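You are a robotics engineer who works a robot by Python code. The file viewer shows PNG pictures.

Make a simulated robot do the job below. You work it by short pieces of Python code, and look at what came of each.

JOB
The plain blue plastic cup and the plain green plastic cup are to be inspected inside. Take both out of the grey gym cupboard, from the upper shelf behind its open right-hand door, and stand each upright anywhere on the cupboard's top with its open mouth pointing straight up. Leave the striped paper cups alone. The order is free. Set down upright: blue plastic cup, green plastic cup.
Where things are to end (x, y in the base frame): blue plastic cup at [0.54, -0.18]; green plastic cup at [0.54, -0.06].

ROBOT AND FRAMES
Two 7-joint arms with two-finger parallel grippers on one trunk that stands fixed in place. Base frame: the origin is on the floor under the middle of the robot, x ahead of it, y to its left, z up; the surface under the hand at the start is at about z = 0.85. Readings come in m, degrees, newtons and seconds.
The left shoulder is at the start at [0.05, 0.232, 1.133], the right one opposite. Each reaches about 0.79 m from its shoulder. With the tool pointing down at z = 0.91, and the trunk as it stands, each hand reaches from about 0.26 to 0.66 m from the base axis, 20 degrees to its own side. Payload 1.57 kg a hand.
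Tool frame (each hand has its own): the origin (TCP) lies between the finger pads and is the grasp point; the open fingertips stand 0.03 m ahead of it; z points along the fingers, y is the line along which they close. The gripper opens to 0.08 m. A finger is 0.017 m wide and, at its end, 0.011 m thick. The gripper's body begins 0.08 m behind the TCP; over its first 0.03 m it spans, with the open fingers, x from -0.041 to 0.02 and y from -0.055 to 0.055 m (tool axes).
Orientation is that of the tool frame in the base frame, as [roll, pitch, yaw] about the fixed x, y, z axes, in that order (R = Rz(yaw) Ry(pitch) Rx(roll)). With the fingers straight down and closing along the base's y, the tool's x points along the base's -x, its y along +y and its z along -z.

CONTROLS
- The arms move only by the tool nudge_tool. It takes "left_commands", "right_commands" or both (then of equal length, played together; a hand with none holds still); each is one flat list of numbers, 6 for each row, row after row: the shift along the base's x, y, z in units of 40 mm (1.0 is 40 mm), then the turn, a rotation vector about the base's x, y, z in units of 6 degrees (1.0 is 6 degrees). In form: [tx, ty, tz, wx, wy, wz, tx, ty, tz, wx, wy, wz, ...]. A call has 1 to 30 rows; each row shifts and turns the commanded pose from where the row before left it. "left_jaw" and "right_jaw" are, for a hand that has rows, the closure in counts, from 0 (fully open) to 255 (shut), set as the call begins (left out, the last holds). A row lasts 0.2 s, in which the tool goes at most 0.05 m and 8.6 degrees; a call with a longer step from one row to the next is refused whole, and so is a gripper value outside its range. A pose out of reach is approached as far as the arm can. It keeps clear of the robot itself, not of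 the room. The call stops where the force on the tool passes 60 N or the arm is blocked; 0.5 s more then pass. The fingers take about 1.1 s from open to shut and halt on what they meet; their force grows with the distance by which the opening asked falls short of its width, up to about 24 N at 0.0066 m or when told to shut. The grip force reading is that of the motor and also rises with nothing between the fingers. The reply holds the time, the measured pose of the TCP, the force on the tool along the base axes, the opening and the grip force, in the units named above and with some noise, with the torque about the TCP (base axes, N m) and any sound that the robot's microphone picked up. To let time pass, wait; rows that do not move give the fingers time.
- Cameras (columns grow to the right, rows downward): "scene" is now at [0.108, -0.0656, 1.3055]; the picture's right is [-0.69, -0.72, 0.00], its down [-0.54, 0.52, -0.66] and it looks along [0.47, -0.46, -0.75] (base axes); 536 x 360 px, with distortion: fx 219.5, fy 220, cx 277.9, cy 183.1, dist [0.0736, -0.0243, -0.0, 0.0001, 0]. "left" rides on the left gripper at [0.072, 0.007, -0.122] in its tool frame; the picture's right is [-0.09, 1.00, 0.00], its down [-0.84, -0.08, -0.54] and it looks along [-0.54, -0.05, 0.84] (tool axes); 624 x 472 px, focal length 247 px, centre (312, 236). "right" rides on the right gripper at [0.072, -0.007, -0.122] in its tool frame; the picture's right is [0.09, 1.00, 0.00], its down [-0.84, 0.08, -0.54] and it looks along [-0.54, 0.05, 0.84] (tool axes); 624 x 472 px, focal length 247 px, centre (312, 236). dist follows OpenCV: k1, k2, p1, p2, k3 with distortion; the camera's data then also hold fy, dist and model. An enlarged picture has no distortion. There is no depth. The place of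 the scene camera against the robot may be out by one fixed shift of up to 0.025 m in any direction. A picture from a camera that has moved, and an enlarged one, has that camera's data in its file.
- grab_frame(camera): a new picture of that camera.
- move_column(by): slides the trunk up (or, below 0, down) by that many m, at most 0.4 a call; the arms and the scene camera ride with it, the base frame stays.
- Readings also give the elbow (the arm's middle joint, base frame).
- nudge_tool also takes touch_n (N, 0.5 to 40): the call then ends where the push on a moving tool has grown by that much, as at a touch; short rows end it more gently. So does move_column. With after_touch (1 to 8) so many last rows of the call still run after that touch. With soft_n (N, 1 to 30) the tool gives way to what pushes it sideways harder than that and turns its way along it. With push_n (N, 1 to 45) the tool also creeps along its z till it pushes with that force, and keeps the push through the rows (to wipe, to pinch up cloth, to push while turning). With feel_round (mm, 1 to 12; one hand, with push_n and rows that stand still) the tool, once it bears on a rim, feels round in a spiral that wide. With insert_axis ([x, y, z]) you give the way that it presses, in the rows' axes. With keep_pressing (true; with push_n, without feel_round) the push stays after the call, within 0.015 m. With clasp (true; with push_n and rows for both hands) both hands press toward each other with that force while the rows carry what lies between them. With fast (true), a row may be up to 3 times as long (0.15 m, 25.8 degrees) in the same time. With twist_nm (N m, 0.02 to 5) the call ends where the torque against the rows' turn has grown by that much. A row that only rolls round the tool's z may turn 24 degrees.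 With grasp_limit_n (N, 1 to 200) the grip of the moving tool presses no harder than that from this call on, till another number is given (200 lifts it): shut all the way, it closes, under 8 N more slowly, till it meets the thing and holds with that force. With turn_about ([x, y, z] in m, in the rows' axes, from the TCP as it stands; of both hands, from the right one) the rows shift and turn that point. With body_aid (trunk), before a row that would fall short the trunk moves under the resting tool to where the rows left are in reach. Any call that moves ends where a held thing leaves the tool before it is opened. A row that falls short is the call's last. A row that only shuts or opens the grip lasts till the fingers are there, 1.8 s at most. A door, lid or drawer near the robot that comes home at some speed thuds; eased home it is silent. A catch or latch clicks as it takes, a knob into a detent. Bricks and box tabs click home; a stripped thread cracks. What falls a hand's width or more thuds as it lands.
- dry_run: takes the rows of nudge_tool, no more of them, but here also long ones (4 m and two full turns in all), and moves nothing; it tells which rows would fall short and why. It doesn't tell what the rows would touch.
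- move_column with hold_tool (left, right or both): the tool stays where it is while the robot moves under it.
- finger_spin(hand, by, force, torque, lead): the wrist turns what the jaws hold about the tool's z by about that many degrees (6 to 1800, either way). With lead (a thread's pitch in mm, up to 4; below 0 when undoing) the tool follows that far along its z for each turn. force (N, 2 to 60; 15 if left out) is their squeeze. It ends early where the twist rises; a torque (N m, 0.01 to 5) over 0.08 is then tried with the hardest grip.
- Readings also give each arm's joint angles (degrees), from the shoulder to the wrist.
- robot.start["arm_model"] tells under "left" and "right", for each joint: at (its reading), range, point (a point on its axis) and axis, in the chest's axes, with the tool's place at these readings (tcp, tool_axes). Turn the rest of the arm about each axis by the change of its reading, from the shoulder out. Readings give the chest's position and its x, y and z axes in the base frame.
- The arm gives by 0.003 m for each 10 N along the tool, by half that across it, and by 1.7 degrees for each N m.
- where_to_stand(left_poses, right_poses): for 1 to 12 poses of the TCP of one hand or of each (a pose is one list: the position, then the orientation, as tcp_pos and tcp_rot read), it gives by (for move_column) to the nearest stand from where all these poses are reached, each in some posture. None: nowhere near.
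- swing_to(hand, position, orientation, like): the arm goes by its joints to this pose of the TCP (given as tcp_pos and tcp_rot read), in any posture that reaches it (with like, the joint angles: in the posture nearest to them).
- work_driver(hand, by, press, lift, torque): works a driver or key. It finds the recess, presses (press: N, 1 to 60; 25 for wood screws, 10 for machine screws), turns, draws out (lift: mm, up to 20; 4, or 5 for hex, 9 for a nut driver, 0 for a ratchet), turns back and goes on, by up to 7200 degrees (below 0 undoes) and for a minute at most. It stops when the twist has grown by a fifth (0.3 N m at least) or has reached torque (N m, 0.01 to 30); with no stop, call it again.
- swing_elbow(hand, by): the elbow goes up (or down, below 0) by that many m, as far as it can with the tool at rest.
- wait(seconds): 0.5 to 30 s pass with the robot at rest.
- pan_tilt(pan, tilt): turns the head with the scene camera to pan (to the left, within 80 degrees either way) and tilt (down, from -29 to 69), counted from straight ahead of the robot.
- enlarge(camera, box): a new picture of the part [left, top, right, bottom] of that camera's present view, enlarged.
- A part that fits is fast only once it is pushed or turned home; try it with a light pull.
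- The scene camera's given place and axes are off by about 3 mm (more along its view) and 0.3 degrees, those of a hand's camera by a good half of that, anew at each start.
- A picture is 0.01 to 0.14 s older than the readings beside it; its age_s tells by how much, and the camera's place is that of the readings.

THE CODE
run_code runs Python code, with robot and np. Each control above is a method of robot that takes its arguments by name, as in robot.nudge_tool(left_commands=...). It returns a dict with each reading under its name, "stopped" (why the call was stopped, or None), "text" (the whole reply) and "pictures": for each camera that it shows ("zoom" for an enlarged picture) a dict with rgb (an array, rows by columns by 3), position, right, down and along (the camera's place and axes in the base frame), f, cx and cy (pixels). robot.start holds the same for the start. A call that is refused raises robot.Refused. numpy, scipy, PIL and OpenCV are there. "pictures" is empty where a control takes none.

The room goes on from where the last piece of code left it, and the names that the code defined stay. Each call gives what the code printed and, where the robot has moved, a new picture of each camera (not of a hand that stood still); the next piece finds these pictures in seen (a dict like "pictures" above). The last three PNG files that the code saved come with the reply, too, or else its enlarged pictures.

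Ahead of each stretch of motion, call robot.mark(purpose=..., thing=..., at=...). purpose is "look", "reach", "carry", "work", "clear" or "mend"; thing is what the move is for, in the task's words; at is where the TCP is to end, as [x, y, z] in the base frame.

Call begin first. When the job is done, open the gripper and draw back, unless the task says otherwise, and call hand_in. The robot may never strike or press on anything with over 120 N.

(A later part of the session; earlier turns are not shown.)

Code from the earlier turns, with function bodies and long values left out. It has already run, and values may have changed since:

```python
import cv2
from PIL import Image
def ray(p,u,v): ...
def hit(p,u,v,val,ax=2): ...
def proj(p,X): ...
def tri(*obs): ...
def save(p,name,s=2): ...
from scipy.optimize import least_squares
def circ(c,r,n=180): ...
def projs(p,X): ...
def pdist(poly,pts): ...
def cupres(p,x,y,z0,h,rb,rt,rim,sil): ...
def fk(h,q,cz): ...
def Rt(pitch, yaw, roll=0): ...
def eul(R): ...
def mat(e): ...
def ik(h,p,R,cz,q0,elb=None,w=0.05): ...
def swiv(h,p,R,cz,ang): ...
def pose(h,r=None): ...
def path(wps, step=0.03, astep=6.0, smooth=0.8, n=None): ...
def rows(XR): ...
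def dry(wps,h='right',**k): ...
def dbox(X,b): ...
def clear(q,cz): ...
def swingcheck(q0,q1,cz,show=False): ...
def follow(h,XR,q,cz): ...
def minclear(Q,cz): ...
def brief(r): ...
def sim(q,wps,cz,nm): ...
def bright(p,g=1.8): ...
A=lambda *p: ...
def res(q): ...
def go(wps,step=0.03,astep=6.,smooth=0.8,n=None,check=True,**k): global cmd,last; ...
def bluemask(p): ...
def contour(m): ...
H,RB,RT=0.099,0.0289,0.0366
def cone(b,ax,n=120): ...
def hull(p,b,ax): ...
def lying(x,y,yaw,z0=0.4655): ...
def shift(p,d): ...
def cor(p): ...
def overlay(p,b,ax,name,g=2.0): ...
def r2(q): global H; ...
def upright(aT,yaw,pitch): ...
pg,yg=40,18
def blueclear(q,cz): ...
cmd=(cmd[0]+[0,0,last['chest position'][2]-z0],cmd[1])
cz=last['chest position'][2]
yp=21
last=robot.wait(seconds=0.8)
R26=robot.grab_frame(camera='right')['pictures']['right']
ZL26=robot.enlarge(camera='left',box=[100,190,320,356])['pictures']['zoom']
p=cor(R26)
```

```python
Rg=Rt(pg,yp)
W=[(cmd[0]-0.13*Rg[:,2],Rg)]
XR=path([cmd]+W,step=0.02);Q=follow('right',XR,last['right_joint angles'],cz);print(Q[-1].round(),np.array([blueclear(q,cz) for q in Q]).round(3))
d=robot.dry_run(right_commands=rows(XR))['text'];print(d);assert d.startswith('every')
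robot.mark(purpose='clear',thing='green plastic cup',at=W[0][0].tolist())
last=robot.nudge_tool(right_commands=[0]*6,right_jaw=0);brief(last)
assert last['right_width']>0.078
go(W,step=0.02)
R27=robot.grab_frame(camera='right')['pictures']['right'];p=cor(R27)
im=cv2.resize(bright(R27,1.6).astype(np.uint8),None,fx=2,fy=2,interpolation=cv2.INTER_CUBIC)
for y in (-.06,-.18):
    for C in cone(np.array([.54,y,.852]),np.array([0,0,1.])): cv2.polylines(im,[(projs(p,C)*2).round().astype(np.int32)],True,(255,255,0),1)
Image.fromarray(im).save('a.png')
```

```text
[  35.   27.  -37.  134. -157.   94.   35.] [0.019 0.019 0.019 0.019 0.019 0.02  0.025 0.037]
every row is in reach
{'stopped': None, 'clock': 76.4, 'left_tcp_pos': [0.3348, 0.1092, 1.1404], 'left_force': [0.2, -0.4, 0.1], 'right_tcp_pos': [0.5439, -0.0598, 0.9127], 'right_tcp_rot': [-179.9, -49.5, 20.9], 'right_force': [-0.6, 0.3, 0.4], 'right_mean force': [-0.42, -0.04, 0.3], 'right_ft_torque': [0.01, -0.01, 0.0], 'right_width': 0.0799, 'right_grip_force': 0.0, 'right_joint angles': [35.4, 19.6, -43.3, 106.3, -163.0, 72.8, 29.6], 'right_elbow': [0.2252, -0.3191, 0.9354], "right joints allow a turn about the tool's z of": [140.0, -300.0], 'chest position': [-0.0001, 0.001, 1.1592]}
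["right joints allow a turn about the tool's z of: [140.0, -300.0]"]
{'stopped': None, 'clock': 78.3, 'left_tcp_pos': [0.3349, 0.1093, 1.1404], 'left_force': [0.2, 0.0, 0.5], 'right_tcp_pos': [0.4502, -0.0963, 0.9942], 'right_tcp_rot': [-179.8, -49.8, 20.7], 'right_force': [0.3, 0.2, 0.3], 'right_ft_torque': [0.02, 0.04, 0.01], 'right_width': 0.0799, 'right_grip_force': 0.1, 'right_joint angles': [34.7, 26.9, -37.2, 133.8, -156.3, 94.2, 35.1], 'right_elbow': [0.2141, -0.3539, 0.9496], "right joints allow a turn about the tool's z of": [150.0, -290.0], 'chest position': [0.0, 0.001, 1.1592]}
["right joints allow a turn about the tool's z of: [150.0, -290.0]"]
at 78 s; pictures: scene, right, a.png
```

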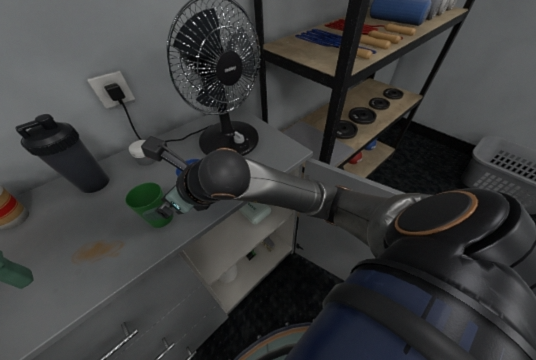

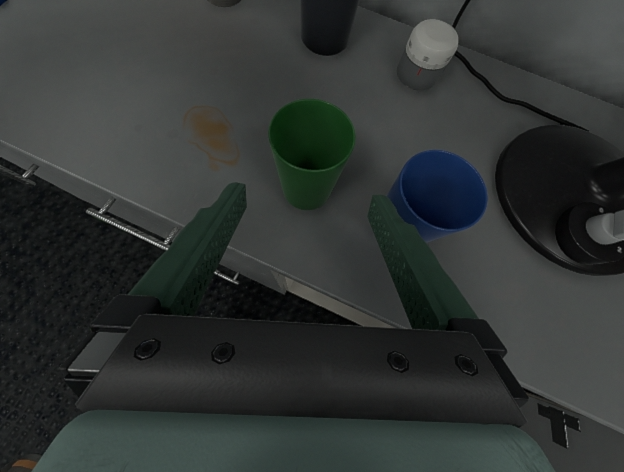

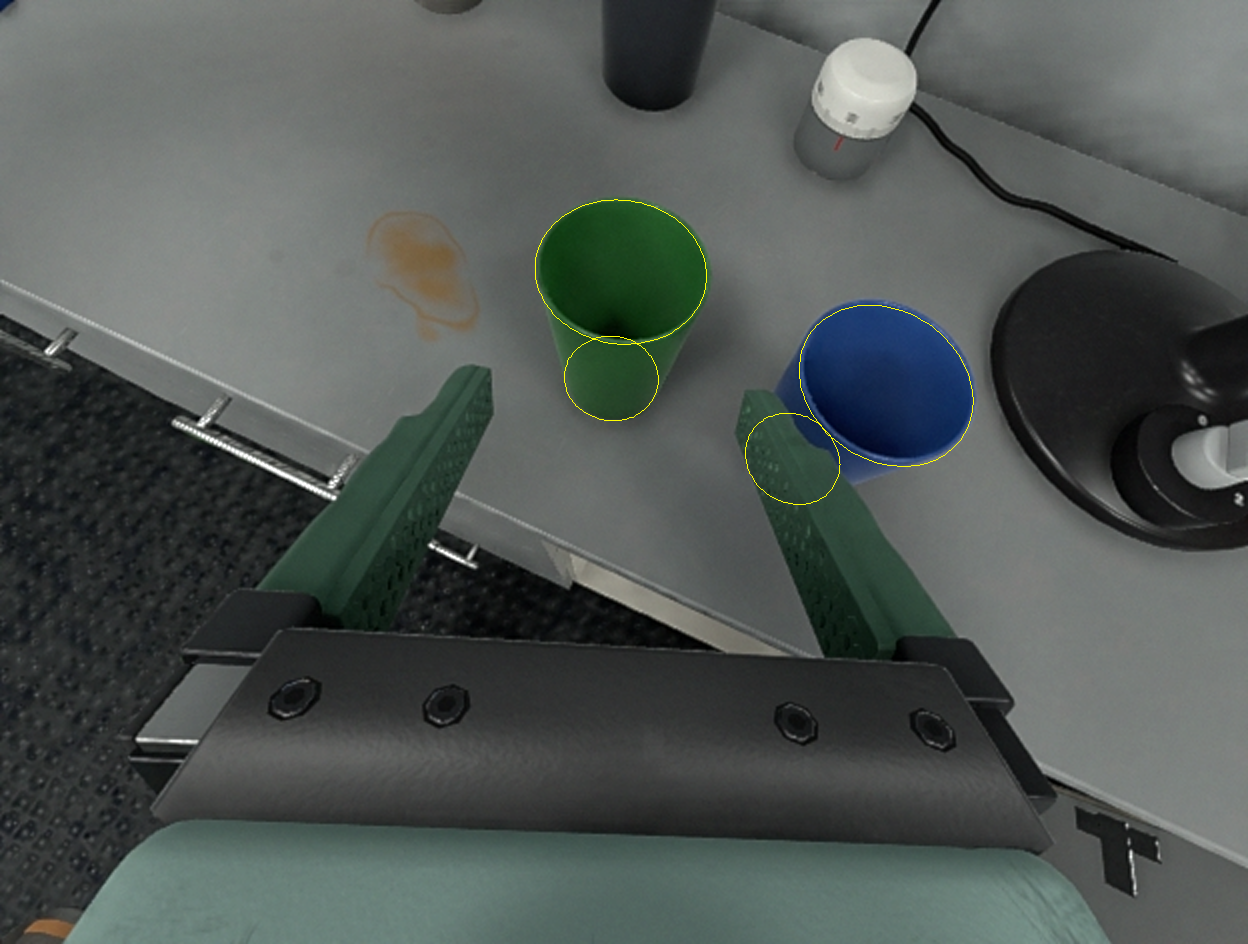

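```python
E=cmd[0]+np.array([-0.02,0,0.07])
robot.mark(purpose='clear',thing='green plastic cup',at=E.tolist())
go([(E,Rg)],step=0.02)
```

```text
{'stopped': None, 'clock': 79.7, 'left_tcp_pos': [0.3349, 0.1091, 1.1404], 'left_force': [0.6, 0.3, 0.0], 'right_tcp_pos': [0.4297, -0.095, 1.0656], 'right_tcp_rot': [-179.8, -50.0, 20.7], 'right_force': [-0.2, 0.9, 0.1], 'right_ft_torque': [0.01, -0.03, -0.01], 'right_width': 0.0799, 'right_grip_force': 0.0, 'right_joint angles': [54.9, 31.7, -42.7, 137.6, -140.6, 102.4, 49.2], 'right_elbow': [0.2687, -0.3752, 1.025], "right joints allow a turn about the tool's z of": [140.0, -290.0], 'chest position': [-0.0001, 0.0009, 1.1596]}
["right joints allow a turn about the tool's z of: [140.0, -290.0]"]
at 80 s; pictures: scene, right
```

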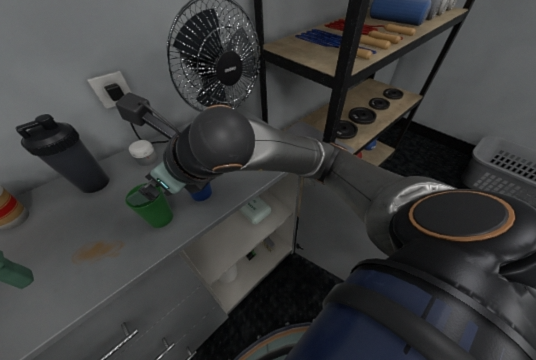

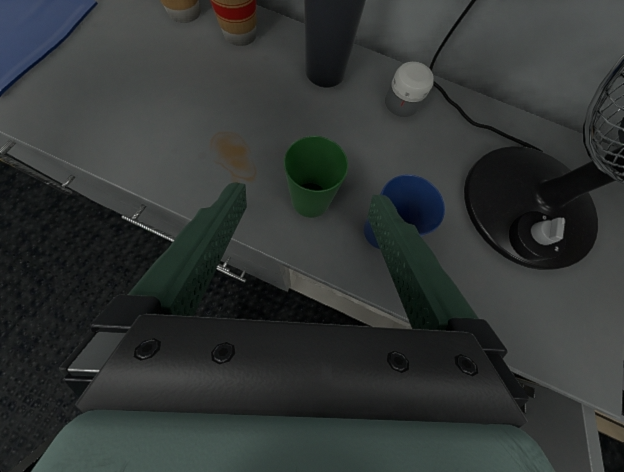

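Request:
hand_in()

```text
Handed in.
```

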